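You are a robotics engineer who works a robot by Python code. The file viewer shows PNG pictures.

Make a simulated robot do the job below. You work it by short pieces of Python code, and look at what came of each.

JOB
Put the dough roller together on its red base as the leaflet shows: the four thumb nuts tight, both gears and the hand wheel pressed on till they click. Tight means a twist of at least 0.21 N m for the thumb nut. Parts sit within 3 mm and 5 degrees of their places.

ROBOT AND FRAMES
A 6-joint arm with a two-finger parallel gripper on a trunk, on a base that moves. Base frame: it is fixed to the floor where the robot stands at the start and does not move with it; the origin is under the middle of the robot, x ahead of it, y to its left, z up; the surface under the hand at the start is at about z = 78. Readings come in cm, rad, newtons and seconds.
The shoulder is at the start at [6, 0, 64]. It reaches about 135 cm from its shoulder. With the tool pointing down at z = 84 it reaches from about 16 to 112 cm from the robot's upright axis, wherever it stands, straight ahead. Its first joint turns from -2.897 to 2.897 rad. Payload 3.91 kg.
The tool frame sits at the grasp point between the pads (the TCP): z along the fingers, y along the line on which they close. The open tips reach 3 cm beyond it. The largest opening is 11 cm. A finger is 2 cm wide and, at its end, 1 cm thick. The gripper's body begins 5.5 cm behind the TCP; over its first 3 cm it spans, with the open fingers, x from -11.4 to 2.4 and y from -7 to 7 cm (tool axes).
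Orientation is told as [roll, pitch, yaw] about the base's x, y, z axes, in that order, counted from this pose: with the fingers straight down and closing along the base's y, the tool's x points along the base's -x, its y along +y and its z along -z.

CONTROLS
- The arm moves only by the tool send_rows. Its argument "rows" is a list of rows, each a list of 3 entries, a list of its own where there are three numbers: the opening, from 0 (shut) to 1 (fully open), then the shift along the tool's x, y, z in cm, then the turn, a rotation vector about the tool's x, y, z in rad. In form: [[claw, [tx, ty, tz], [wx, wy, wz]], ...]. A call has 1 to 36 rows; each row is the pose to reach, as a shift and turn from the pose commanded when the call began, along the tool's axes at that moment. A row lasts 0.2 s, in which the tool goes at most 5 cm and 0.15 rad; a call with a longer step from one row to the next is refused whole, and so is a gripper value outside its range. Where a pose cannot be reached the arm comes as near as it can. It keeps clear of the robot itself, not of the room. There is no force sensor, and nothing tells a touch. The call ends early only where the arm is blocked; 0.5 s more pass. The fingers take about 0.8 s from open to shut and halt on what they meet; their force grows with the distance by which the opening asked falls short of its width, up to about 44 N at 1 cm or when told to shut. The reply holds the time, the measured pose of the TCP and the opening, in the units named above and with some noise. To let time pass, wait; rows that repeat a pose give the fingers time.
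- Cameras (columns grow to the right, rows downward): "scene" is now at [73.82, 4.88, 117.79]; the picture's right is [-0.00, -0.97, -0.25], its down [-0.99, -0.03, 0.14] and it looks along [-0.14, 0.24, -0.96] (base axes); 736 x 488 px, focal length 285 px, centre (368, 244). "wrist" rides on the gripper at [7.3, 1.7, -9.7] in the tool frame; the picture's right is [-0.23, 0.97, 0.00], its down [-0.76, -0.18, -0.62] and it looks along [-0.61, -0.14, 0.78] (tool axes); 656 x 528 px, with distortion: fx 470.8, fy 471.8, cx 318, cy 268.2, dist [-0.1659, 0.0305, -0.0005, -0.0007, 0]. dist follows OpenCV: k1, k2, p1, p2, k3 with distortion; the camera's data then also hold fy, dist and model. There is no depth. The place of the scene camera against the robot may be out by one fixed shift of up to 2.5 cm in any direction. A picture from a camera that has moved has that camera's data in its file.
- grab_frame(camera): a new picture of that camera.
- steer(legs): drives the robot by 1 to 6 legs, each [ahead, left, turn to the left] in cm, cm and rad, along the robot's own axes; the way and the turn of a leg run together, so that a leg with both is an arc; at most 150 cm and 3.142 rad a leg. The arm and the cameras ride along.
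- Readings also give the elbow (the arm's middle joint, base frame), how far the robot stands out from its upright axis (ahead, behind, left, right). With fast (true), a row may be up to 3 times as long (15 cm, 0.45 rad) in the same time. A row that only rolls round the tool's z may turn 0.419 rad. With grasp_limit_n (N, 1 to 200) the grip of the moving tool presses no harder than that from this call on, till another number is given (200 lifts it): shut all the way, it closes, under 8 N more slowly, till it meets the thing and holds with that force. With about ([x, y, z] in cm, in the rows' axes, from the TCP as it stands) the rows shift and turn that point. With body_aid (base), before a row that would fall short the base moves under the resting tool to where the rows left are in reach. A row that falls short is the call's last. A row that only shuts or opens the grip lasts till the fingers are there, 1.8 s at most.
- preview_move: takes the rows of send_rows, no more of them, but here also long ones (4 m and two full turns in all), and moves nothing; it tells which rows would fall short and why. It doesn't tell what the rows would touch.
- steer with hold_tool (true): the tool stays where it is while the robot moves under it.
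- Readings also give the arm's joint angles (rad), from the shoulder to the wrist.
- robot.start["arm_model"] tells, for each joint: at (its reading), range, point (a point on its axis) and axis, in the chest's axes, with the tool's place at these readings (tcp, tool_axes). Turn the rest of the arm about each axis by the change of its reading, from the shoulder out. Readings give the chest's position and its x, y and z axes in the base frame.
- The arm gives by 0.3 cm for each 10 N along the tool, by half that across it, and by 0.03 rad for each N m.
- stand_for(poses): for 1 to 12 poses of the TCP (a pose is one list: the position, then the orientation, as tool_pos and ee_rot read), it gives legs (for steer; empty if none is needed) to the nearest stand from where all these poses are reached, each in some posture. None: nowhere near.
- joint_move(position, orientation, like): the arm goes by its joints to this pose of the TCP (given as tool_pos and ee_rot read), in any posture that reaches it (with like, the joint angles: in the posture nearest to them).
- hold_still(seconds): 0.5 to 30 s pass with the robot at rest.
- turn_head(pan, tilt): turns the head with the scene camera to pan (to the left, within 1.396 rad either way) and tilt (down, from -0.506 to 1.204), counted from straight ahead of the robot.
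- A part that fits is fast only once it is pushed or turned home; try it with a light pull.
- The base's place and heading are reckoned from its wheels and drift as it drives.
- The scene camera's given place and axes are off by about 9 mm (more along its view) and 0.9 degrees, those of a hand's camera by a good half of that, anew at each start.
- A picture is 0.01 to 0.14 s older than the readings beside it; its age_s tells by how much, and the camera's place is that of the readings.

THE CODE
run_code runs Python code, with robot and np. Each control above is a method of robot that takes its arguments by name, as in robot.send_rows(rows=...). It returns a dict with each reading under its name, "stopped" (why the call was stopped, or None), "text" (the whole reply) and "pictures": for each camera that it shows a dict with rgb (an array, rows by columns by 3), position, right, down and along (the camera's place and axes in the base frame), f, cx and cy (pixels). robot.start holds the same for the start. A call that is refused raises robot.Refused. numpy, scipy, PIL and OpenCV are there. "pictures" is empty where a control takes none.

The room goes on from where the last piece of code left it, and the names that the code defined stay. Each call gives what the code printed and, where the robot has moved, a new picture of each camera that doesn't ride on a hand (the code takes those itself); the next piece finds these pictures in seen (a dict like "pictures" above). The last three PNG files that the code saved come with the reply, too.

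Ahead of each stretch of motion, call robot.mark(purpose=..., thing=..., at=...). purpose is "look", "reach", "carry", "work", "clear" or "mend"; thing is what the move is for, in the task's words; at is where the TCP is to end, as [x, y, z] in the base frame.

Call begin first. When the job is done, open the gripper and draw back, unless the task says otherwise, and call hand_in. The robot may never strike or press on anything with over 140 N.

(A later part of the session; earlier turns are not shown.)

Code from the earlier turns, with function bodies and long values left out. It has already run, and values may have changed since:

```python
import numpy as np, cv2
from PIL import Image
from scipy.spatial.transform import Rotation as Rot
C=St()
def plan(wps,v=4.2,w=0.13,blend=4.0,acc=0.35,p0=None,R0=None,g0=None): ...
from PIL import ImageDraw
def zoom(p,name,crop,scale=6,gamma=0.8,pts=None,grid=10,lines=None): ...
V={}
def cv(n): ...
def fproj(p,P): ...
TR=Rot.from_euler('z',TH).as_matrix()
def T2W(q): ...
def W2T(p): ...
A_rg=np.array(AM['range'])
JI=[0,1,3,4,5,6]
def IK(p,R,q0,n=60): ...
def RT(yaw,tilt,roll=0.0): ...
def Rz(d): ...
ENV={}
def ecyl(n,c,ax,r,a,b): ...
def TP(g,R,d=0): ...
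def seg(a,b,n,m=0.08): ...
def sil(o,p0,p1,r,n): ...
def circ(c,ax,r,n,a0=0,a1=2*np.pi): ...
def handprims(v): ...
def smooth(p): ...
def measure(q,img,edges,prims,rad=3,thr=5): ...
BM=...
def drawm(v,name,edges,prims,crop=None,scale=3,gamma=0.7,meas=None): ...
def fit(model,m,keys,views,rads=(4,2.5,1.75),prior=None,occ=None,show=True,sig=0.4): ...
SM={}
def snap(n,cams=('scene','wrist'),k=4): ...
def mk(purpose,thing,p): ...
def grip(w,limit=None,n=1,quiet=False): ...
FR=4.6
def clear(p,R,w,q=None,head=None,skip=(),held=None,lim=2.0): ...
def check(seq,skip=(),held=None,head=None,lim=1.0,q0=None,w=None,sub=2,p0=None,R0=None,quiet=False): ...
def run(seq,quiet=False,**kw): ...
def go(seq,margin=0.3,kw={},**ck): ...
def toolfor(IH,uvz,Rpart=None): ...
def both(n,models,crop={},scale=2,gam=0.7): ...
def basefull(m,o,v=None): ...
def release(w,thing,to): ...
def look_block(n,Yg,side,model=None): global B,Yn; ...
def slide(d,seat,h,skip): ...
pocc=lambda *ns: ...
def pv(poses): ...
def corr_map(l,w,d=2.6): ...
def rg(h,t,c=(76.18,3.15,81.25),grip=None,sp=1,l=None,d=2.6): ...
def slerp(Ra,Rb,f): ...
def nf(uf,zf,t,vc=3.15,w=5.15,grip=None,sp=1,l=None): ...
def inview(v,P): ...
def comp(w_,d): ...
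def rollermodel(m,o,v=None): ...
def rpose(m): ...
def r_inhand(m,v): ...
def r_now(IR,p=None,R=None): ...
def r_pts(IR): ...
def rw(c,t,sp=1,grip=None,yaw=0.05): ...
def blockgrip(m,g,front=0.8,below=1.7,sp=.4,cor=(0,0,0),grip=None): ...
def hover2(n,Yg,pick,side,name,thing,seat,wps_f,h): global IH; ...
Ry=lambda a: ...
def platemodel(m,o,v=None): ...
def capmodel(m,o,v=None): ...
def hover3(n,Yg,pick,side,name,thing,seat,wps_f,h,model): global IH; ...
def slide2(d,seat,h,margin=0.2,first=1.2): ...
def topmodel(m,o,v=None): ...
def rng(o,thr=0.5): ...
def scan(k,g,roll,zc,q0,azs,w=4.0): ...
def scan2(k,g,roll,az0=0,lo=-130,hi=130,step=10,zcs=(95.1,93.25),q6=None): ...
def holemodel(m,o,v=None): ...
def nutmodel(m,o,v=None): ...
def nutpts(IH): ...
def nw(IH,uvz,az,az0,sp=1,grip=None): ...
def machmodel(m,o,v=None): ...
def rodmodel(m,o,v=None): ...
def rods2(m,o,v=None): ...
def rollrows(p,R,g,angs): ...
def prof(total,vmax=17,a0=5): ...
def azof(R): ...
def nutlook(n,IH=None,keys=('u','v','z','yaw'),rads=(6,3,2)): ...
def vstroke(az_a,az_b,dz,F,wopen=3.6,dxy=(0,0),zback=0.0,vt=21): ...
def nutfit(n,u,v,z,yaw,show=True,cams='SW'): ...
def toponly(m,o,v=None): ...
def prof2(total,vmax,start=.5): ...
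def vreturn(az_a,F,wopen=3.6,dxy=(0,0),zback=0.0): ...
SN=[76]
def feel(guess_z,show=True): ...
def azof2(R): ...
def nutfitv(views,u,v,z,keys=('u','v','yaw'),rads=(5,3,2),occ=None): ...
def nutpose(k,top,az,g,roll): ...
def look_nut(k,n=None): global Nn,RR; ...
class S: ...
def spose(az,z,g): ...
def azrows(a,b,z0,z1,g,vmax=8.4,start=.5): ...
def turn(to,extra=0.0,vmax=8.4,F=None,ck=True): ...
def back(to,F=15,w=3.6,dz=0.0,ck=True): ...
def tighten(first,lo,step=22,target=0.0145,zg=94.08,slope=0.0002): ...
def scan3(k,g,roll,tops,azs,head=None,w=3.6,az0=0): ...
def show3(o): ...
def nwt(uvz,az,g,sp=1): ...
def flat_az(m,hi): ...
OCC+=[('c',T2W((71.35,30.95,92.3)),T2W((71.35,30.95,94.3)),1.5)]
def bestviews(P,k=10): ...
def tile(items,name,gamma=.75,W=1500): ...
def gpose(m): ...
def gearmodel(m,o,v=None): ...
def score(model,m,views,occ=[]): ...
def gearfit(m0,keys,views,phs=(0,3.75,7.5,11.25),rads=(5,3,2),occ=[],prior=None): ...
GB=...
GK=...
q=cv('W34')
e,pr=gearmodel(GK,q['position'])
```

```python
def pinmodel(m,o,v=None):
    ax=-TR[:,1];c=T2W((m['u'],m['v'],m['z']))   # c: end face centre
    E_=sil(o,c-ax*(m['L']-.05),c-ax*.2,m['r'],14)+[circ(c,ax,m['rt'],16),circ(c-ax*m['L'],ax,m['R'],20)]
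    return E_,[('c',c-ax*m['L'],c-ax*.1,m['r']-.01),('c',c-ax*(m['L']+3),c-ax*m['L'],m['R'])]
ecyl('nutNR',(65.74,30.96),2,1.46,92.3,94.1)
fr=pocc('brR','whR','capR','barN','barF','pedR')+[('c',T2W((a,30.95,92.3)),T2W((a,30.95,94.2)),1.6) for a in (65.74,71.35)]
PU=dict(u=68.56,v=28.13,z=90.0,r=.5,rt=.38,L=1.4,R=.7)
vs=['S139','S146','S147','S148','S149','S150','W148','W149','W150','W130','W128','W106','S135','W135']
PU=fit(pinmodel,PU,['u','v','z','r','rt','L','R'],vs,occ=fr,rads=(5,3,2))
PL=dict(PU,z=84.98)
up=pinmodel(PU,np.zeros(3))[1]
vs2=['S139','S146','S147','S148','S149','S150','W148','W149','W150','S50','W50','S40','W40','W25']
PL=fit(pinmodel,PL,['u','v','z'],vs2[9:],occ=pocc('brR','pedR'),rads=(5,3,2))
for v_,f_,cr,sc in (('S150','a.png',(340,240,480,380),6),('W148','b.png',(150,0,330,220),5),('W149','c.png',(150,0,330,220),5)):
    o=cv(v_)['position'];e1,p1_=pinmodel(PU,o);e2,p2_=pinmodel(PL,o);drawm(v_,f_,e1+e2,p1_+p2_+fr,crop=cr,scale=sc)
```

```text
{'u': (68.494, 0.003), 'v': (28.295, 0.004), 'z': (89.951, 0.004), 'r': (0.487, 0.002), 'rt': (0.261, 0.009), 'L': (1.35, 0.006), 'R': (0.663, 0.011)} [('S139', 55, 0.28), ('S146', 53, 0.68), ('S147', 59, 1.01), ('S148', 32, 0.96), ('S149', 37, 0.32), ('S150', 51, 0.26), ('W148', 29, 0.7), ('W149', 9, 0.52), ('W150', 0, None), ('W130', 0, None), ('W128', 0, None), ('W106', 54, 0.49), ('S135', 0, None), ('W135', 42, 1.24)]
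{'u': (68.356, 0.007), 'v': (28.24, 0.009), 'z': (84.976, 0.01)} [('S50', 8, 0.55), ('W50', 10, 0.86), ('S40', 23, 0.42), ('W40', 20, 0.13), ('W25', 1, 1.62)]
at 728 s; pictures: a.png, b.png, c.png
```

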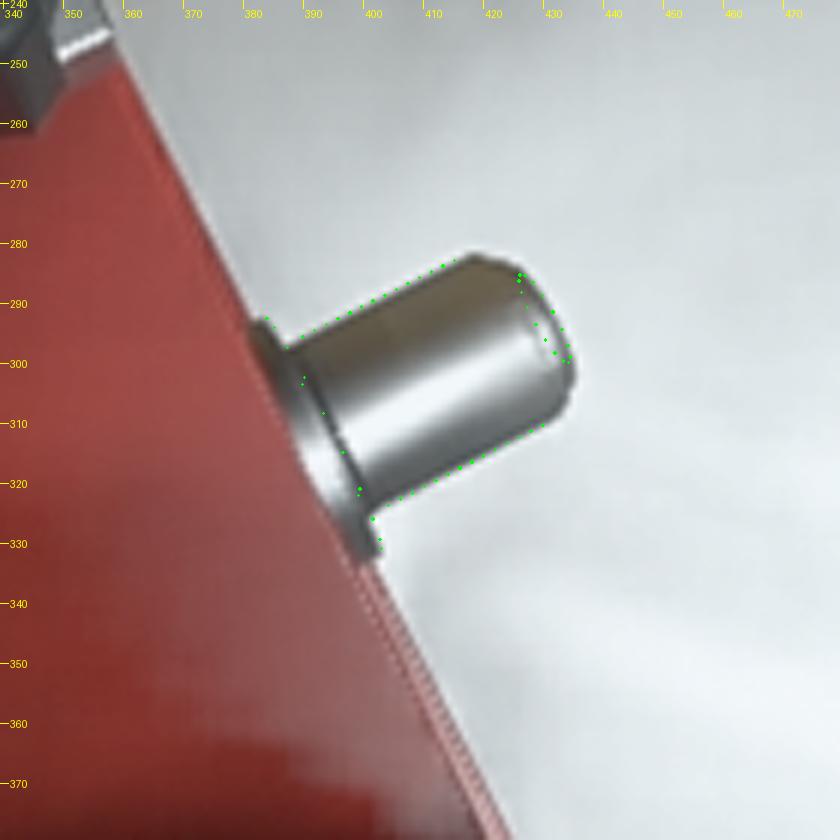

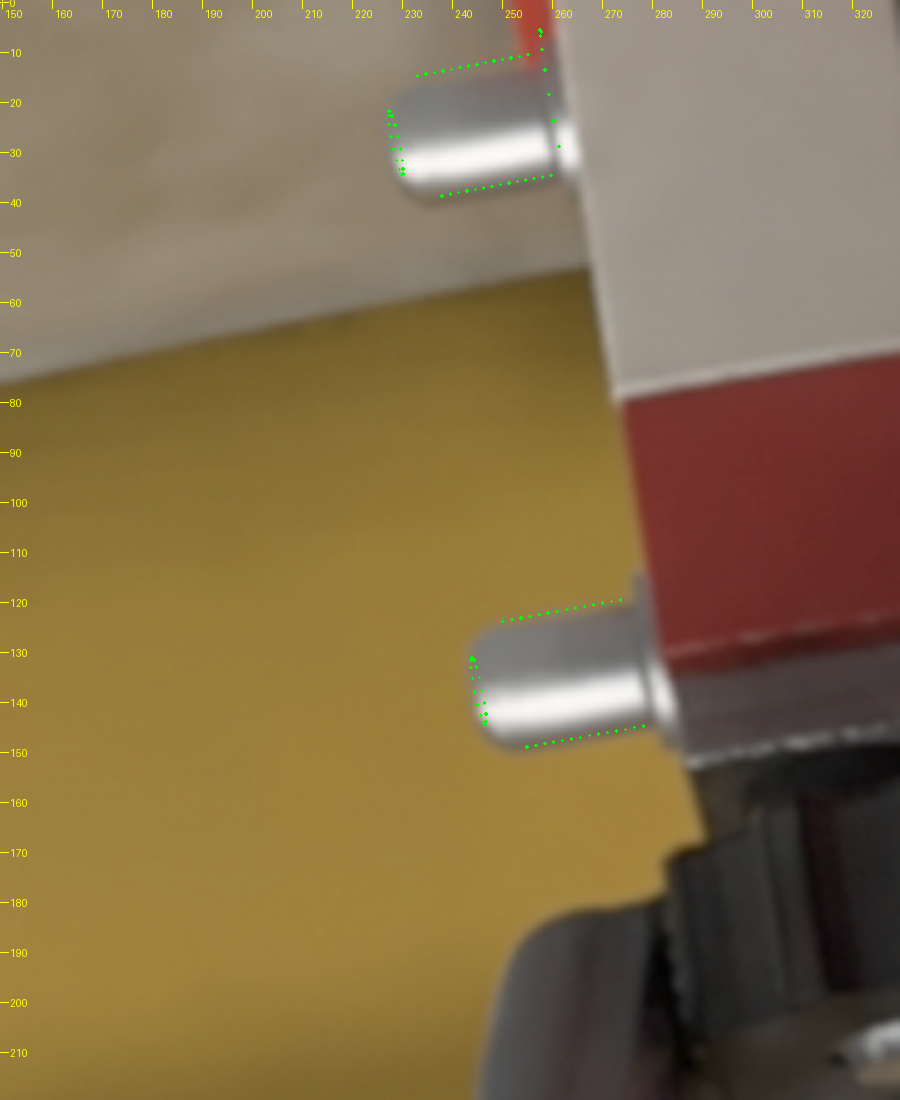

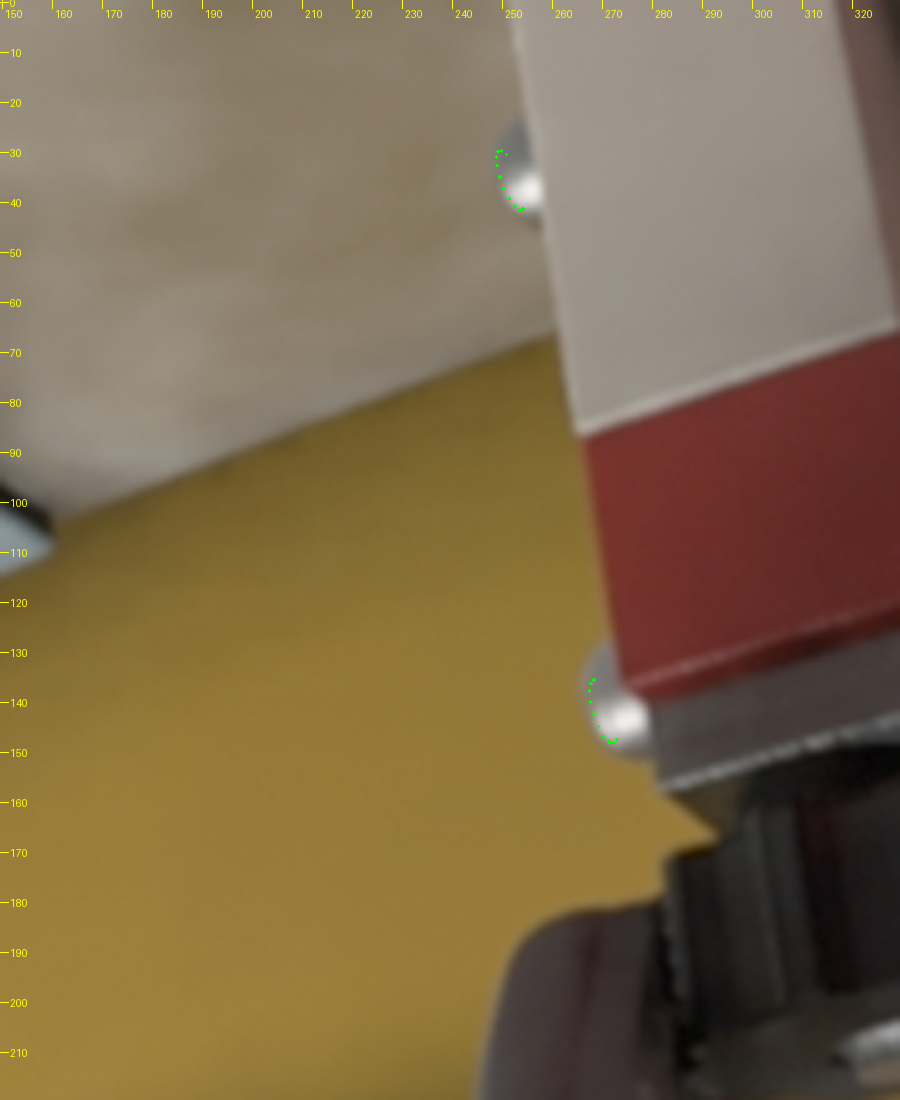

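```python
print(SM.keys(),{k:np.round(v[0],2) for k,v in SM.items()},FR)
def rimpose(uv,low,az,g,roll,fw=0.0):
    R=RT(az,g,roll);s=np.sin(np.radians(g));c=np.cos(np.radians(g));a=np.radians(az);dl=(c*min(1,g/25))+fw
    return TP(np.array([uv[0]+dl*np.cos(a),uv[1]+dl*np.sin(a),low+s]),R,3),R
def scanpick(uv,low,w,skip,azs,gs,roll):
    for g in gs:
        row=[]
        for az in azs:
            p,R=rimpose(uv,low,az,g,roll);q,e=IK(p,R,np.array([0.1,0,0,1.9,0.01*az,.7,(0 if roll==0 else 2.5)]))
            cl=clear(p,R,w,q,None,skip+(('finger','mat'),('finger','table')),None,1.5);k=min(cl,key=cl.get) if cl else None
            m=np.minimum(q-A_rg[:,0],A_rg[:,1]-q)[JI].min()
            row.append('%d:%s'%(az,'J' if (m<.08 or e>.01) else ('%.1f%s'%(cl[k],'('+k[0][:3]+'-'+k[1][:4]+')') if k else 'ok')))
        print(' g',g,' '.join(row))
print('black roll0');scanpick((77.04,-14.37),79.05,6.2,('black','stub'),range(-45,46,15),(35,40,43,46,50,55),0)
print('black roll180');scanpick((77.04,-14.37),79.05,6.2,('black','stub'),range(-45,46,15),(15,20,25,30,35),180)
print('blue roll0');scanpick((52.67,-14.89),79.05,6.4,('blue',),range(-60,91,30),(25,30,35,40,45),0)
```

```text
dict_keys([(0.0, 0.5)]) {(0.0, 0.5): array([-4.58,  0.04, -0.57])} 4.6
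black roll0
 g 35 -45:-0.9(hea-wall) -30:-0.9(hea-wall) -15:-0.7(hea-wall) 0:-0.1(hea-wall) 15:-0.7(hea-wall) 30:-0.9(hea-wall) 45:-0.9(hea-wall)
 g 40 -45:-0.3(fin-wall) -30:-0.1(hea-wall) -15:0.3(hea-wall) 0:0.9(hea-wall) 15:0.3(hea-wall) 30:-0.1(hea-wall) 45:-0.3(fin-wall)
 g 43 -45:-0.3(fin-wall) -30:0.3(fin-wall) -15:0.8(hea-wall) 0:1.4(hea-wall) 15:0.8(rai-hand) 30:-0.3(rai-hand) 45:-0.3(fin-wall)
 g 46 -45:-0.2(fin-wall) -30:0.4(fin-wall) -15:1.0(cam-w1) 0:1.0(cam-w1) 15:0.8(rai-hand) 30:-0.3(rai-hand) 45:-0.7(rai-hand)
 g 50 -45:-0.2(fin-wall) -30:0.0(cam-w1) -15:0.0(cam-w1) 0:0.0(cam-w1) 15:0.5(cam-w2) 30:-0.3(fin-hand) 45:-0.9(rai-hand)
 g 55 -45:-1.0(cam-w1) -30:-1.2(cam-w1) -15:-1.2(cam-w1) 0:-1.0(cam-w1) 15:-0.5(cam-w2) 30:-0.5(cam-w2) 45:-0.8(rai-hand)
black roll180
 g 15 -45:J -30:J -15:J 0:-2.3(cam-wall) 15:-3.0(cam-wall) 30:-3.2(cam-wall) 45:-3.0(cam-wall)
 g 20 -45:J -30:J -15:J 0:-1.1(cam-wall) 15:-1.8(cam-wall) 30:-2.2(cam-wall) 45:-2.1(cam-wall)
 g 25 -45:J -30:J -15:J 0:0.2(cam-wall) 15:-0.6(cam-wall) 30:-1.1(cam-wall) 45:-1.2(cam-wall)
 g 30 -45:J -30:J -15:J 0:0.4(hea-w1) 15:0.7(hea-w2) 30:0.1(fin-wall) 45:-0.5(fin-wall)
 g 35 -45:J -30:J -15:J 0:-0.3(hea-w1) 15:-0.0(hea-w2) 30:-0.0(hea-w2) 45:-0.4(fin-wall)
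blue roll0
 g 25 -60:ok -30:ok 0:1.5(fin-rl3) 30:0.9(fin-rl3) 60:ok 90:ok
 g 30 -60:ok -30:ok 0:ok 30:0.9(fin-rl3) 60:1.4(fin-rl3) 90:ok
 g 35 -60:ok -30:ok 0:ok 30:0.9(fin-rl3) 60:1.3(fin-rl3) 90:ok
 g 40 -60:ok -30:ok 0:ok 30:0.9(fin-rl3) 60:1.2(fin-rl3) 90:ok
 g 45 -60:ok -30:ok 0:ok 30:0.9(fin-rl3) 60:1.1(fin-rl3) 90:ok
at 728 s; pictures: none, as the robot has not moved
```

```python
def IHrim(g,low_below_top,fw=0.0):
    p,R=rimpose((0,0),-low_below_top,0,g,0,fw);return R.T@(T2W((0,0,0))-p),R.T@TR
# part frame on the axle: outer normal -v; spin about it
def Rax(spin,yaw=0,rol=0): return TR@Rz(yaw)@Rot.from_euler('X',90+rol,degrees=True).as_matrix()@Rz(spin)
for nm,z,gs in (('lower',84.98,(44,)),('upper',89.97,(25,30,35,40))):
    for g in gs:
        ih=IHrim(g,1.15)
        for spin in (-120,-105,-90,-75,-60):
            o=[]
            for vv in (28.25,25.0):
                p,R=toolfor(ih,(68.5,vv,z),Rax(spin));q,e=IK(p,R,np.array([-.4,0,0,1.9,1.2,1.4,0.6]))
                cl=clear(p,R,6.2,q,None,(),None,2.5);o.append([(k[0]+'-'+k[1],d) for k,d in sorted(cl.items(),key=lambda a:a[1])][:5])
            print(nm,g,spin,np.round(q,2),round(e,3),np.round(TR.T@R[:,2],2),np.round(TR.T@R[:,0],2),o[0],[a for a in o[1] if a[0][:3]!='fin'])
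```

```text
lower 44 -120 [-0.3   0.27  0.    1.78  0.86  1.51  1.68] 0.0 [-0.35  0.72 -0.6 ] [0.36 0.69 0.62] [('forearm-wall', -0.2), ('finger-brR', 0.39), ('finger-whR', 0.39), ('finger-pedR', 0.58), ('wrist-wall', 0.8)] [('forearm-wall', -0.2), ('wrist-wall', 0.8), ('cam-wall', 0.83), ('forearm-ledge', 1.74), ('rail-wall', 1.9)]
lower 44 -105 [-0.3   0.21  0.    1.84  0.86  1.33  1.5 ] 0.0 [-0.18  0.72 -0.67] [0.19 0.69 0.69] [('finger-brR', 0.39), ('finger-whR', 0.39), ('finger-rodFR', 1.08), ('finger-rodNR', 1.1), ('finger-pedR', 1.28)] [('forearm-ledge', 2.16)]
lower 44 -90 [-0.31  0.14  0.    1.92  0.9   1.14  1.3 ] 0.0 [ 0.    0.72 -0.69] [-0.    0.69  0.72] [('finger-brR', 0.39), ('finger-whR', 0.39), ('finger-rodFR', 1.09), ('finger-rodNR', 1.12), ('finger-pedR', 2.0)] []
lower 44 -75 [-0.32  0.08  0.    2.    0.99  0.95  1.05] 0.0 [ 0.18  0.72 -0.67] [-0.19  0.69  0.69] [('finger-brR', 0.39), ('finger-whR', 0.39), ('finger-rodFR', 1.08), ('finger-rodNR', 1.09), ('finger-pedR', 1.28)] []
lower 44 -60 [-0.33  0.03  0.    2.09  1.17  0.78  0.73] 0.0 [ 0.35  0.72 -0.6 ] [-0.36  0.69  0.62] [('finger-brR', 0.39), ('finger-whR', 0.39), ('finger-pedR', 0.58), ('finger-rodNR', 1.08), ('finger-rodFR', 1.08)] []
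upper 25 -120 [-0.24  0.22  0.    1.87  1.17  1.51  1.61] 0.0 [-0.21  0.91 -0.37] [0.45 0.42 0.78] [('finger-whR', 0.38), ('finger-capR', 0.38), ('finger-barN', 0.38), ('finger-nutNR', 0.39), ('finger-rodNR', 1.07)] [('cam-wall', 2.26)]
upper 25 -105 [-0.25  0.18  0.    1.9   1.18  1.4   1.37] 0.0 [-0.11  0.91 -0.41] [0.23 0.42 0.88] [('finger-whR', 0.38), ('finger-capR', 0.38), ('finger-barN', 0.94), ('finger-rodFR', 1.07), ('finger-rodNR', 1.09)] []
upper 25 -90 [-0.25  0.14  0.    1.94  1.22  1.29  1.12] 0.0 [ 0.    0.91 -0.42] [-0.    0.42  0.91] [('finger-whR', 0.38), ('finger-capR', 0.38), ('finger-rodFR', 1.08), ('finger-rodNR', 1.11), ('finger-barF', 1.84)] []
upper 25 -75 [-0.25  0.11  0.    1.99  1.29  1.19  0.85] 0.0 [ 0.11  0.91 -0.41] [-0.23  0.42  0.88] [('finger-whR', 0.38), ('finger-capR', 0.38), ('finger-barF', 0.9), ('finger-rodFR', 1.07), ('finger-rodNR', 1.09)] []
upper 25 -60 [-0.26  0.08  0.    2.04  1.39  1.11  0.55] 0.0 [ 0.21  0.91 -0.37] [-0.45  0.42  0.78] [('finger-nutFR', 0.36), ('finger-whR', 0.38), ('finger-capR', 0.38), ('finger-barF', 0.38), ('finger-rodNR', 1.07)] []
upper 30 -120 [-0.25  0.23  0.    1.83  1.09  1.52  1.65] 0.0 [-0.25  0.87 -0.43] [0.43 0.5  0.75] [('finger-whR', 0.39), ('finger-capR', 0.39), ('finger-barN', 0.39), ('finger-nutNR', 0.4), ('finger-rodNR', 1.07)] [('cam-wall', 1.82), ('forearm-ledge', 2.05), ('forearm-wall', 2.16)]
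upper 30 -105 [-0.26  0.18  0.    1.87  1.09  1.39  1.43] 0.0 [-0.13  0.87 -0.48] [0.22 0.5  0.84] [('finger-whR', 0.39), ('finger-capR', 0.39), ('finger-barN', 0.94), ('finger-rodFR', 1.07), ('finger-rodNR', 1.09)] [('forearm-ledge', 2.34)]
upper 30 -90 [-0.26  0.13  0.    1.92  1.13  1.26  1.19] 0.001 [ 0.    0.87 -0.5 ] [-0.    0.5   0.87] [('finger-whR', 0.39), ('finger-capR', 0.39), ('finger-rodFR', 1.09), ('finger-rodNR', 1.11), ('finger-barF', 1.8)] []
upper 30 -75 [-0.27  0.09  0.    1.98  1.21  1.13  0.92] 0.0 [ 0.13  0.87 -0.48] [-0.22  0.5   0.84] [('finger-whR', 0.39), ('finger-capR', 0.39), ('finger-barF', 0.91), ('finger-rodFR', 1.07), ('finger-rodNR', 1.09)] []
upper 30 -60 [-0.27  0.06  0.    2.04  1.33  1.03  0.61] 0.0 [ 0.25  0.87 -0.43] [-0.43  0.5   0.75] [('finger-nutFR', 0.37), ('finger-whR', 0.39), ('finger-capR', 0.39), ('finger-barF', 0.39), ('finger-rodNR', 1.07)] []
upper 35 -120 [-0.27  0.23  0.    1.79  1.01  1.53  1.68] 0.0 [-0.29  0.82 -0.5 ] [0.41 0.57 0.71] [('finger-whR', 0.39), ('finger-capR', 0.39), ('finger-barN', 0.39), ('finger-nutNR', 0.4), ('forearm-ledge', 0.52)] [('forearm-ledge', 0.52), ('forearm-wall', 1.27), ('cam-wall', 1.42), ('forearm-sheet0', 2.03), ('wrist-wall', 2.27)]
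upper 35 -105 [-0.27  0.18  0.    1.84  1.01  1.38  1.48] 0.0 [-0.15  0.82 -0.55] [0.21 0.57 0.79] [('finger-whR', 0.39), ('finger-capR', 0.39), ('forearm-ledge', 0.76), ('finger-barN', 0.94), ('finger-rodFR', 1.07)] [('forearm-ledge', 0.76), ('forearm-sheet0', 2.26)]
upper 35 -90 [-0.28  0.12  0.    1.9   1.04  1.23  1.25] 0.0 [ 0.    0.82 -0.57] [-0.    0.57  0.82] [('finger-whR', 0.39), ('finger-capR', 0.39), ('finger-rodFR', 1.09), ('finger-rodNR', 1.11), ('finger-barF', 1.75)] [('forearm-ledge', 1.76)]
upper 35 -75 [-0.28  0.07  0.    1.97  1.12  1.08  0.99] 0.0 [ 0.15  0.82 -0.55] [-0.21  0.57  0.79] [('finger-whR', 0.39), ('finger-capR', 0.39), ('finger-barF', 0.91), ('finger-rodFR', 1.08), ('finger-rodNR', 1.09)] []
upper 35 -60 [-0.29  0.03  0.    2.04  1.26  0.95  0.68] 0.0 [ 0.29  0.82 -0.5 ] [-0.41  0.57  0.71] [('finger-nutFR', 0.37), ('finger-whR', 0.39), ('finger-capR', 0.39), ('finger-barF', 0.39), ('finger-rodNR', 1.07)] []
upper 40 -120 [-0.28  0.24  0.    1.75  0.93  1.55  1.72] 0.0 [-0.32  0.77 -0.56] [0.38 0.64 0.66] [('forearm-ledge', -0.92), ('finger-whR', 0.39), ('finger-capR', 0.39), ('finger-barN', 0.39), ('finger-nutNR', 0.4)] [('forearm-ledge', -0.93), ('forearm-wall', 0.43), ('forearm-sheet0', 0.61), ('cam-wall', 1.07), ('wrist-wall', 1.43)]
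upper 40 -105 [-0.29  0.18  0.    1.81  0.92  1.38  1.53] 0.0 [-0.17  0.77 -0.62] [0.2  0.64 0.74] [('forearm-ledge', -0.79), ('finger-whR', 0.39), ('finger-capR', 0.39), ('forearm-sheet0', 0.75), ('finger-barN', 0.92)] [('forearm-ledge', -0.79), ('forearm-sheet0', 0.75), ('wrist-ledge', 1.44)]
upper 40 -90 [-0.3   0.11  0.    1.87  0.95  1.21  1.32] 0.0 [ 0.    0.77 -0.64] [-0.    0.64  0.77] [('forearm-ledge', 0.27), ('finger-whR', 0.39), ('finger-capR', 0.39), ('finger-rodFR', 1.09), ('finger-rodNR', 1.11)] [('forearm-ledge', 0.27), ('wrist-ledge', 1.27), ('forearm-sheet0', 1.79)]
upper 40 -75 [-0.31  0.06  0.    1.95  1.02  1.03  1.08] 0.0 [ 0.17  0.77 -0.62] [-0.2   0.64  0.74] [('finger-whR', 0.39), ('finger-capR', 0.39), ('finger-barF', 0.89), ('finger-rodFR', 1.08), ('finger-rodNR', 1.09)] []
upper 40 -60 [-0.31  0.01  0.    2.03  1.17  0.88  0.77] 0.0 [ 0.32  0.77 -0.56] [-0.38  0.64  0.66] [('finger-nutFR', 0.37), ('finger-whR', 0.39), ('finger-capR', 0.39), ('finger-barF', 0.39), ('finger-rodNR', 1.07)] []
at 728 s; pictures: none, as the robot has not moved
```

```python
OCC+=[('c',T2W((65.74,30.95,92.3)),T2W((65.74,30.95,94.3)),1.5)]
azk=4.9+7.5-15
pg,Rg=rimpose((77.04,-14.37),79.05,azk,44,0)
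ph=pg-Rg[:,2]*1.5+np.array([0,0,3.0])
g0=3.8/11;g1=6.6/11
p1=C.p-C.R[:,2]*1.5+np.array([0,0,2.5])
wps=[(p1,C.R,g0,.6),(T2W((62,18,99)),RT(-18,44,0),4.5/11),(T2W((65,-8,93)),Rg,g1),(ph,Rg,g1,.8)]
seq=plan(wps,g0=g0)
print(check(seq,lim=2.5,skip=(('finger','rodNR'),)))
```

```text
18 rows; q end [ 0.07  0.02  0.    2.05  0.4   0.33 -0.51] margins [1.99 1.23 0.43 2.05 0.9  1.49] min|q5| 0.33 max dq 0.29 
  near: ['finger-nutNR 0.41@0', 'finger-barN 0.76@0', 'finger-white 1.11@0', 'finger-capR 1.44@0', 'finger-handle 2.05@17', 'finger-nutFR 2.17@0', 'head-ledge 2.48@13']
0.41
at 728 s; pictures: none, as the robot has not moved
```

```python
release(3.8,'near right thumb nut',p1)
mk('reach','black gear',pg)
go(plan(wps),0.3,lim=2.0,skip=(('finger','rodNR'),))
n=SN[0];SN[0]+=1;snap(n)
GK2=fit(gearmodel,GK,['u','v','z','ph'],['S%d'%n,'W%d'%n],rads=(5,3,2))
both(n,[(gearmodel,GK2)],scale=1.5)
```

```text
t 728.4 TCP [64.57 31.29 95.55] open 3.82 err [-0.03 -0.23  0.01] [0.005, -0.001, -0.0] q [-0.866, 0.03, 0.0, 1.857, -0.815, 1.063, 1.52] [0.0, -0.41, -0.005]
18 rows; q end [ 0.07  0.02  0.    2.05  0.4   0.33 -0.51] margins [1.99 1.23 0.43 2.05 0.9  1.49] min|q5| 0.33 max dq 0.29 
  near: ['finger-nutNR 0.41@0', 'finger-barN 0.76@0', 'finger-white 1.11@0', 'finger-capR 1.44@0']
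t 733.3 TCP [ 74.63 -14.38  85.82] open 6.62 err [-0.01 -0.11 -0.16] [0.003, -0.0, -0.004] q [0.065, 0.016, 0.0, 2.058, 0.41, 0.33, -0.518] [0.0, -0.4, -0.005]
snap 151 TCP(table) [ 74.65 -14.4   85.85] meas-cmd(table) [ 0.02 -0.14 -0.13] [0.0038, -0.0007, -0.003]
{'u': (76.996, 0.004), 'v': (-14.331, 0.003), 'z': (80.164, 0.005), 'ph': (4.918, 0.094)} [('S151', 133, 0.45), ('W151', 106, 0.53)]
at 733 s; pictures: scene, a.png, b.png
```

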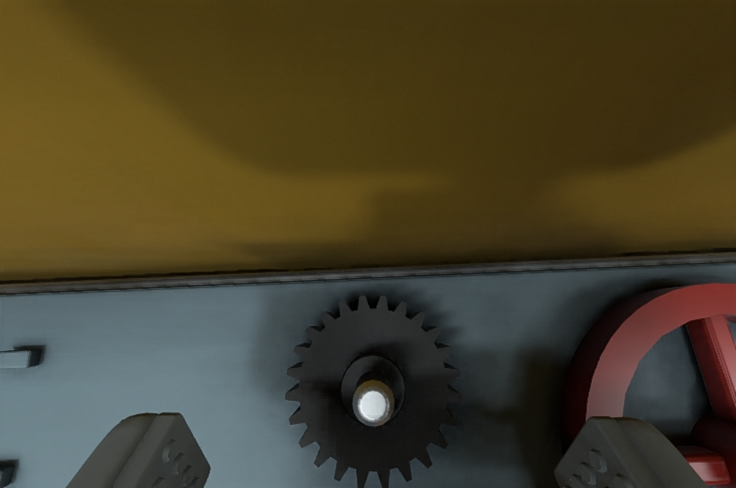

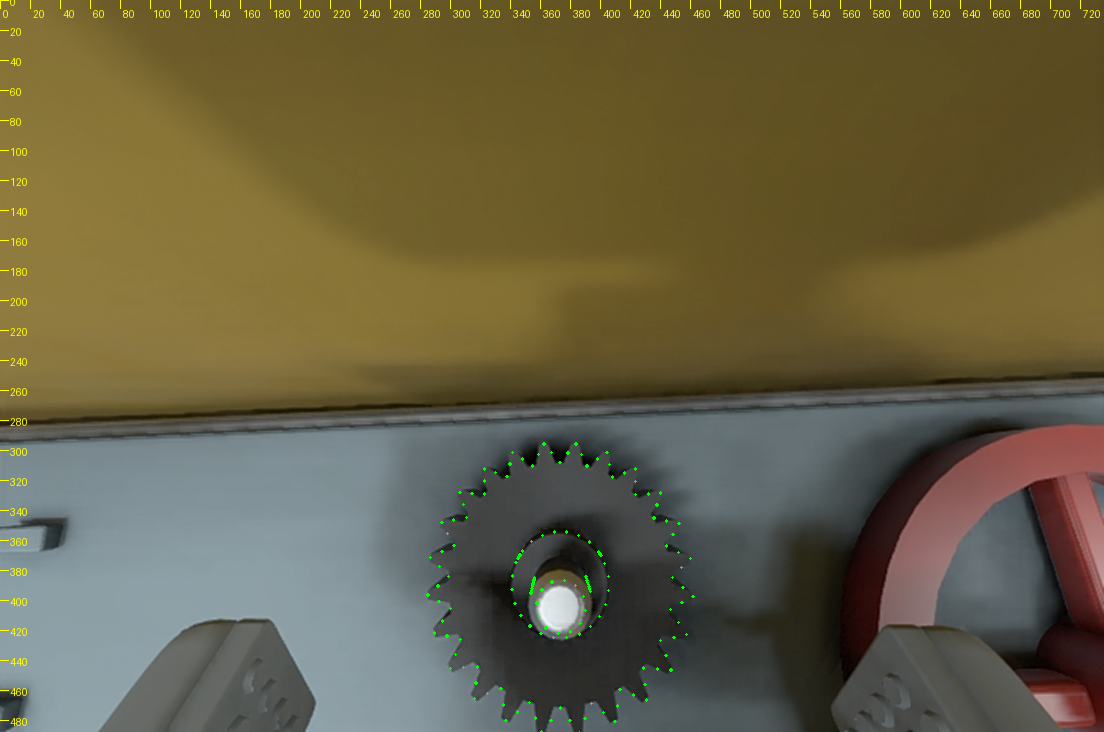

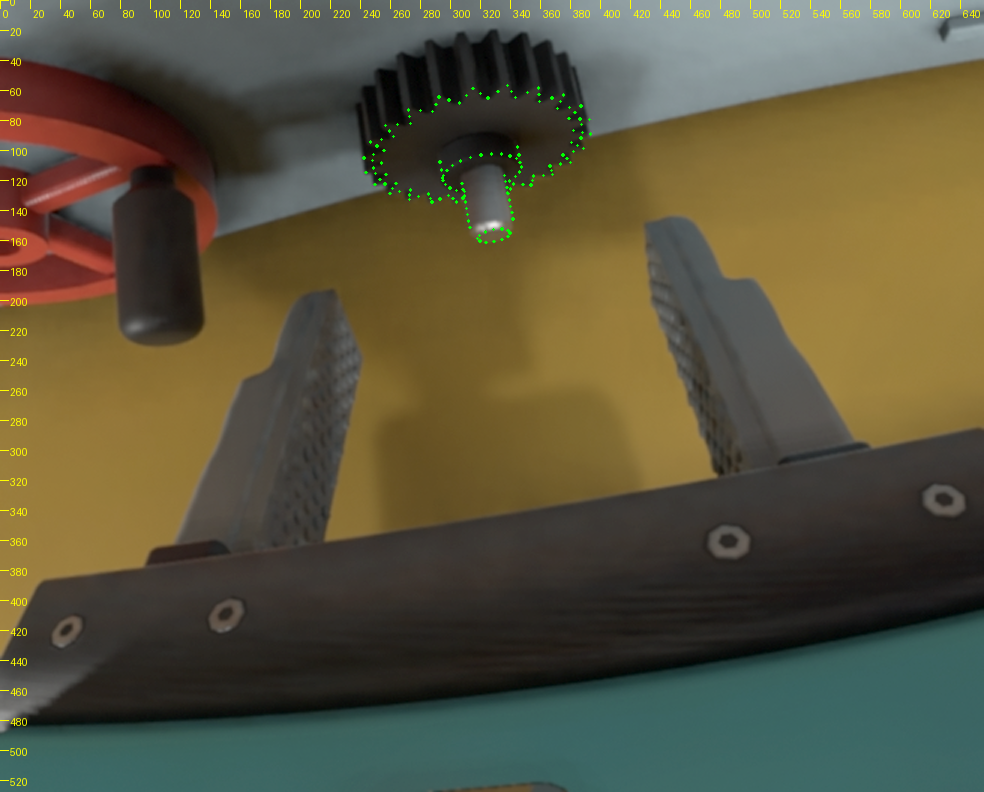

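```python
off=np.array([0.0,0.1,0.14])
pg,Rg=rimpose((77.0,-14.335),79.03,azk,44,0)
go(plan([(pg+T2W(off)+np.array([0,0,1.0])-Rg[:,2]*0.2,Rg,6.5/11,.6),(pg+T2W(off),Rg,6.3/11,.35)],blend=1.0),0.15,lim=2)
e=W2T(np.array(C.last['tool_pos'])-pg);print('off target',e)
if np.abs(e).max()<0.22:
    grip(0,200)
    n=SN[0];SN[0]+=1;snap(n)
    GK3=fit(gearmodel,GK2,['u','v','z','ph'],['S%d'%n,'W%d'%n],rads=(5,3,2))
    both(n,[(gearmodel,GK3)],crop={'S':(100,200,650,488),'W':(180,80,480,320)},scale={'S':2,'W':3})
```

```text
3 rows; q end [ 0.06  0.07  0.    2.08  0.49  0.26 -0.6 ] margins [2.8  1.49 0.48 2.37 1.68 2.4 ] min|q5| 0.26 max dq 0.04 
  near: ['finger-black 0.23@2', 'finger-mat 0.33@2', 'finger-table 1.08@2', 'head-wall 1.55@2', 'cam-w1 1.60@2', 'finger-handle 1.98@0']
t 734.6 TCP [ 75.74 -14.31  82.  ] open 6.3 err [ 0.11 -0.13 -0.02] [0.006, -0.001, -0.003] q [0.058, 0.061, 0.0, 2.086, 0.503, 0.264, -0.611] [0.0, -0.4, -0.005]
off target [ 0.11 -0.03  0.12]
t 735.7 TCP [ 75.72 -14.31  81.99] open 4.77 err [ 0.08 -0.14 -0.03] [0.004, 0.002, -0.003] q [0.058, 0.061, 0.0, 2.086, 0.492, 0.262, -0.602] [0.0, -0.4, -0.005]
snap 152 TCP(table) [ 75.66 -14.3   81.96] meas-cmd(table) [ 0.02 -0.13 -0.07] [0.003, 0.0013, -0.0037]
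{'u': (77.045, 0.005), 'v': (-14.356, 0.004), 'z': (80.249, 0.005), 'ph': (5.277, 0.105)} [('S152', 37, 0.49), ('W152', 75, 0.39)]
at 736 s; pictures: scene, a.png, b.png
```

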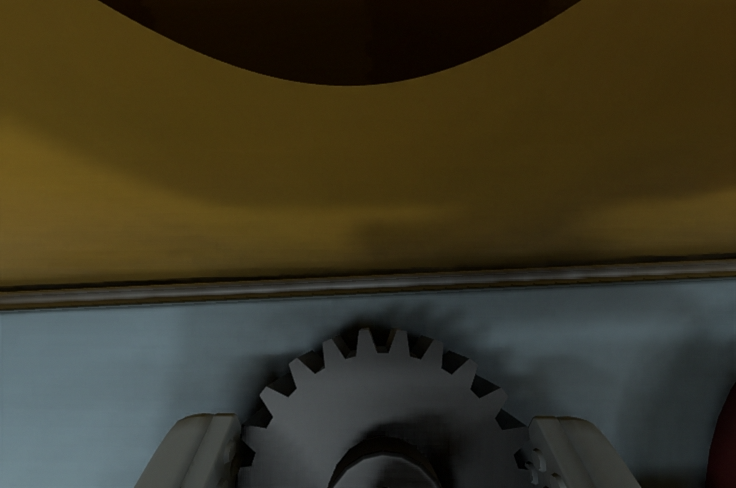

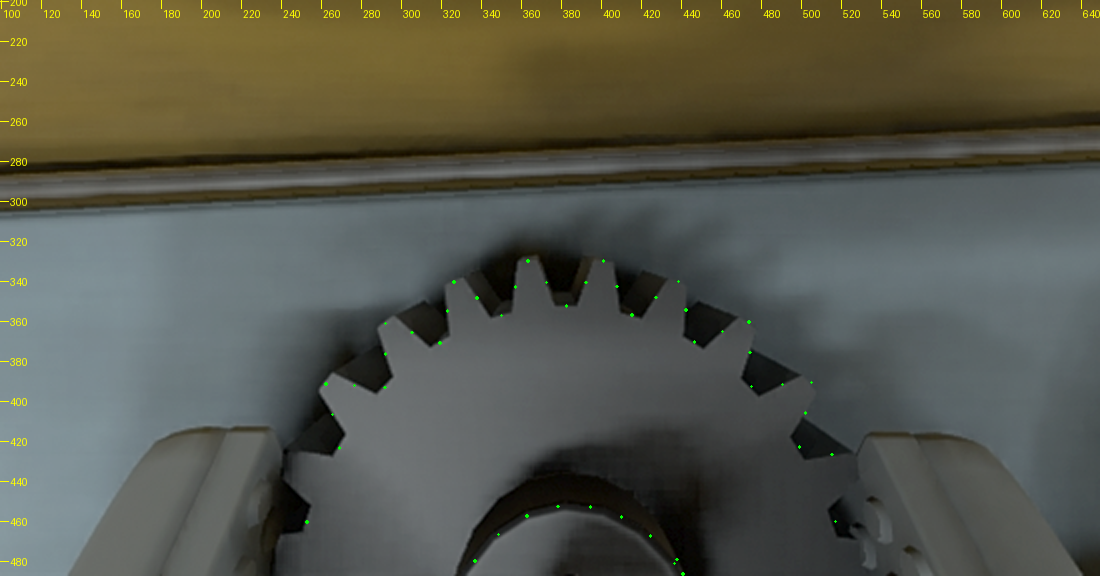

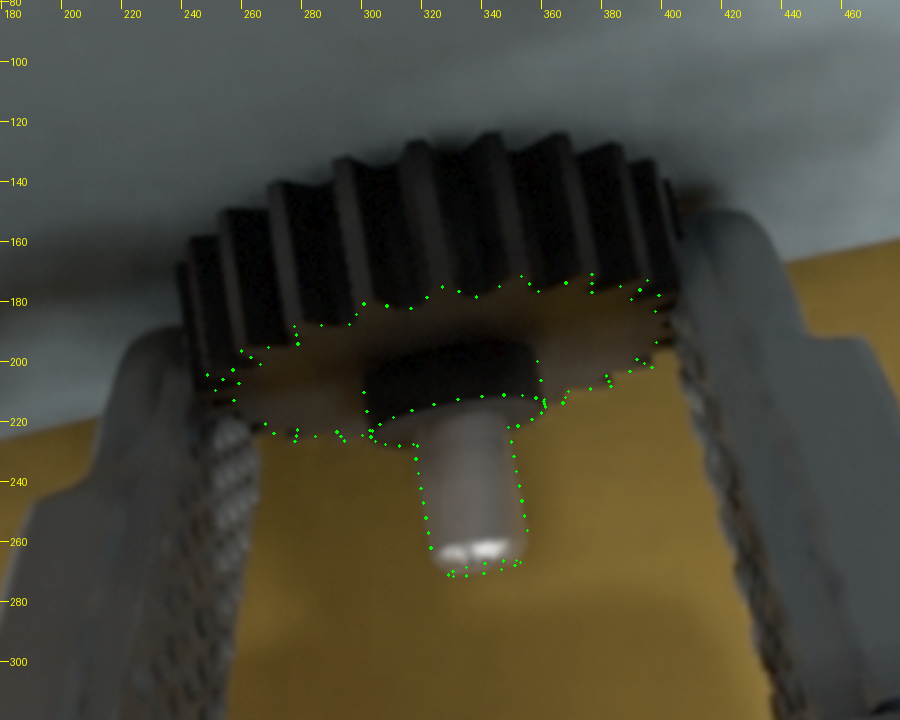

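```python
def ginhand(m,v):
    c,R=gpose(m);return V[v]['tR'].T@(c-V[v]['tp']),V[v]['tR'].T@R
def gnow(IH,p=None,R=None):
    p=C.mp if p is None else p;R=C.mR if R is None else R
    c=W2T(p+R@IH[0]);e=Rot.from_matrix(TR.T@R@IH[1]).as_euler('ZXZ',degrees=True);return dict(u=c[0],v=c[1],z=c[2],yaw=e[0],pit=0,rol=e[1],ph=e[2])
def gearpts(IH,r=2.7,h=1.4,stub=0):
    P=[[rr*np.cos(a),rr*np.sin(a),z] for a in np.linspace(0,6.28,36) for z in (0,-h/2,-h) for rr in (r,r*.6)]+[[.5*np.cos(a),.5*np.sin(a),z] for a in np.linspace(0,6.28,8) for z in np.linspace(0,stub,4)]
    return np.array(P)@IH[1].T+IH[0]
GK3=dict(GK3,z=80.22)
IH=ginhand(GK3,'S152');print(IH)
spin=-90+(GK3['ph']-azof2(C.mR));print(spin)
ENV.pop('black',None);ENV.pop('stub',None)
pe,Re=toolfor(IH,(68.5,25.6,84.98),Rax(spin))
Ra=C.R
def viaR(t): return slerp(Ra,Re,t)
def gw(uvz,R,sp=1): return (T2W(uvz)-R@IH[0],R,0,sp)
wps=[(C.p+T2W((-0.8,0,3.5)),C.R,0,.6),gw((69,-8,88),viaR(.15)),gw((65.5,8,90),viaR(.6)),gw((68,20,87),Re),(pe,Re,0,.6)]
seq=plan(wps);print(check(seq,w=4.8,held=gearpts(IH,stub=2.1),lim=3.0,skip=(('held','mat'),('held','table'))))
```

```text
(array([0.21, 0.01, 2.21]), array([[-0.71,  0.1 , -0.69],
       [ 0.14,  0.99,  0.  ],
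       [ 0.69, -0.1 , -0.72]]))
-81.9077766750408
22 rows; q end [-0.32  0.14  0.    1.92  0.9   1.13  1.31] margins [2.54 1.38 0.49 1.96 0.79 1.7 ] min|q5| 0.27 max dq 0.23 
  near: ['forearm-ledge -0.22@15', 'head-ledge 0.39@6', 'forearm-sheet0 0.71@15', 'wrist-ledge 0.78@15', 'finger-mat 0.87@0', 'held-wall 1.11@0', 'held-steelax 1.44@21', 'finger-table 1.62@0', 'head-wall 1.68@0', 'wrist-sheet0 1.71@15', 'held-whiteax 1.98@21', 'cam-w1 2.14@0', 'finger-steelax 2.16@21', 'finger-wall 2.20@0', 'head-sheet0 2.73@7', 'held-brR 2.83@21', 'held-whR 2.83@21', 'held-pedR 2.85@21', 'forearm-sheet1 2.96@14', 'cam-w2 2.97@0', 'finger-handle 2.99@0']
-0.22
at 736 s; pictures: none, as the robot has not moved
```

```python
for mid in ([((68,-10,87),.1),((62,5,88.5),.55),((65,19,86),1.0)],[((67,-11,87),.15),((61,5,88),.6),((65,20,85.6),.97)],[((67,-11,86.5),.2),((60,4,88),.6),((64,19,86),.95)]):
    wps=[(C.p+T2W((-1.0,0,3.2)),C.R,0,.6)]+[gw(a,viaR(t)) for a,t in mid]+[(pe,Re,0,.6)]
    seq=plan(wps);print(check(seq,w=4.8,held=gearpts(IH,stub=2.1),lim=3.0,skip=(('held','mat'),('held','table'))))
```

```text
23 rows; q end [-0.32  0.14  0.    1.92  0.9   1.13  1.31] margins [2.54 1.35 0.47 1.96 0.8  1.7 ] min|q5| 0.27 max dq 0.18 
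  near: ['finger-mat 0.87@0', 'held-wall 1.15@0', 'held-steelax 1.44@22', 'finger-table 1.62@0', 'head-wall 1.72@0', 'held-whiteax 1.98@22', 'cam-w1 2.14@0', 'finger-steelax 2.16@22', 'finger-wall 2.24@0', 'head-ledge 2.48@7', 'held-brR 2.83@22', 'held-whR 2.83@22', 'held-pedR 2.85@22', 'cam-w2 2.96@0', 'finger-handle 2.98@0']
0.87
22 rows; q end [-0.32  0.14  0.    1.92  0.9   1.13  1.31] margins [2.54 1.35 0.48 1.96 0.82 1.7 ] min|q5| 0.27 max dq 0.19 
  near: ['finger-mat 0.85@0', 'held-wall 1.15@0', 'held-steelax 1.44@21', 'finger-table 1.60@0', 'head-wall 1.72@0', 'held-whiteax 1.98@21', 'cam-w1 2.12@0', 'finger-steelax 2.16@21', 'finger-wall 2.24@0', 'held-brR 2.83@21', 'held-whR 2.83@21', 'held-pedR 2.85@21', 'cam-w2 2.94@0', 'finger-handle 2.98@0']
0.85
22 rows; q end [-0.32  0.14  0.    1.92  0.9   1.13  1.31] margins [2.54 1.36 0.49 1.96 0.82 1.7 ] min|q5| 0.27 max dq 0.18 
  near: ['finger-mat 0.86@0', 'held-wall 1.15@0', 'held-steelax 1.44@21', 'finger-table 1.61@0', 'head-wall 1.72@0', 'held-whiteax 1.98@21', 'cam-w1 2.13@0', 'finger-steelax 2.16@21', 'finger-wall 2.24@0', 'held-brR 2.83@21', 'held-whR 2.83@21', 'held-pedR 2.85@21', 'cam-w2 2.95@0', 'finger-handle 2.98@0']
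0.86
at 736 s; pictures: none, as the robot has not moved
```

```python
mid=[((67,-11,87),.15),((61,5,88),.6),((65,20,85.6),.97)]
wps=[(C.p+T2W((-1.0,0,3.2)),C.R,0,.6)]+[gw(a,viaR(t)) for a,t in mid]+[(pe,Re,0,.6)]
mk('carry','black gear',toolfor(IH,(68.5,28.25,84.98),Rax(spin))[0])
run(plan(wps))
n=SN[0];SN[0]+=1;snap(n)
Gn=dict(GK3,**gnow(IH));print({a:round(float(b),2) for a,b in gnow(IH).items()})
both(n,[(gearmodel,dict(Gn,both=1)),(pinmodel,dict(PL,u=68.5,v=28.27)),(pinmodel,PU),(basefull,BM)],scale=2)
```

```text
t 741.3 TCP [68.56 23.8  86.32] open 4.77 err [ 0.07 -0.07 -0.05] [-0.001, -0.003, 0.005] q [-0.325, 0.134, 0.0, 1.922, 0.904, 1.127, 1.3] [0.0, -0.4, -0.005]
snap 153 TCP(table) [68.54 23.76 86.28] meas-cmd(table) [ 0.05 -0.1  -0.08] [-0.0014, -0.0037, 0.0043]
{'u': 68.55, 'v': 25.5, 'z': 84.9, 'yaw': 0.24, 'pit': 0.0, 'rol': 89.92, 'ph': -81.69}
at 741 s; pictures: scene, a.png, b.png
```

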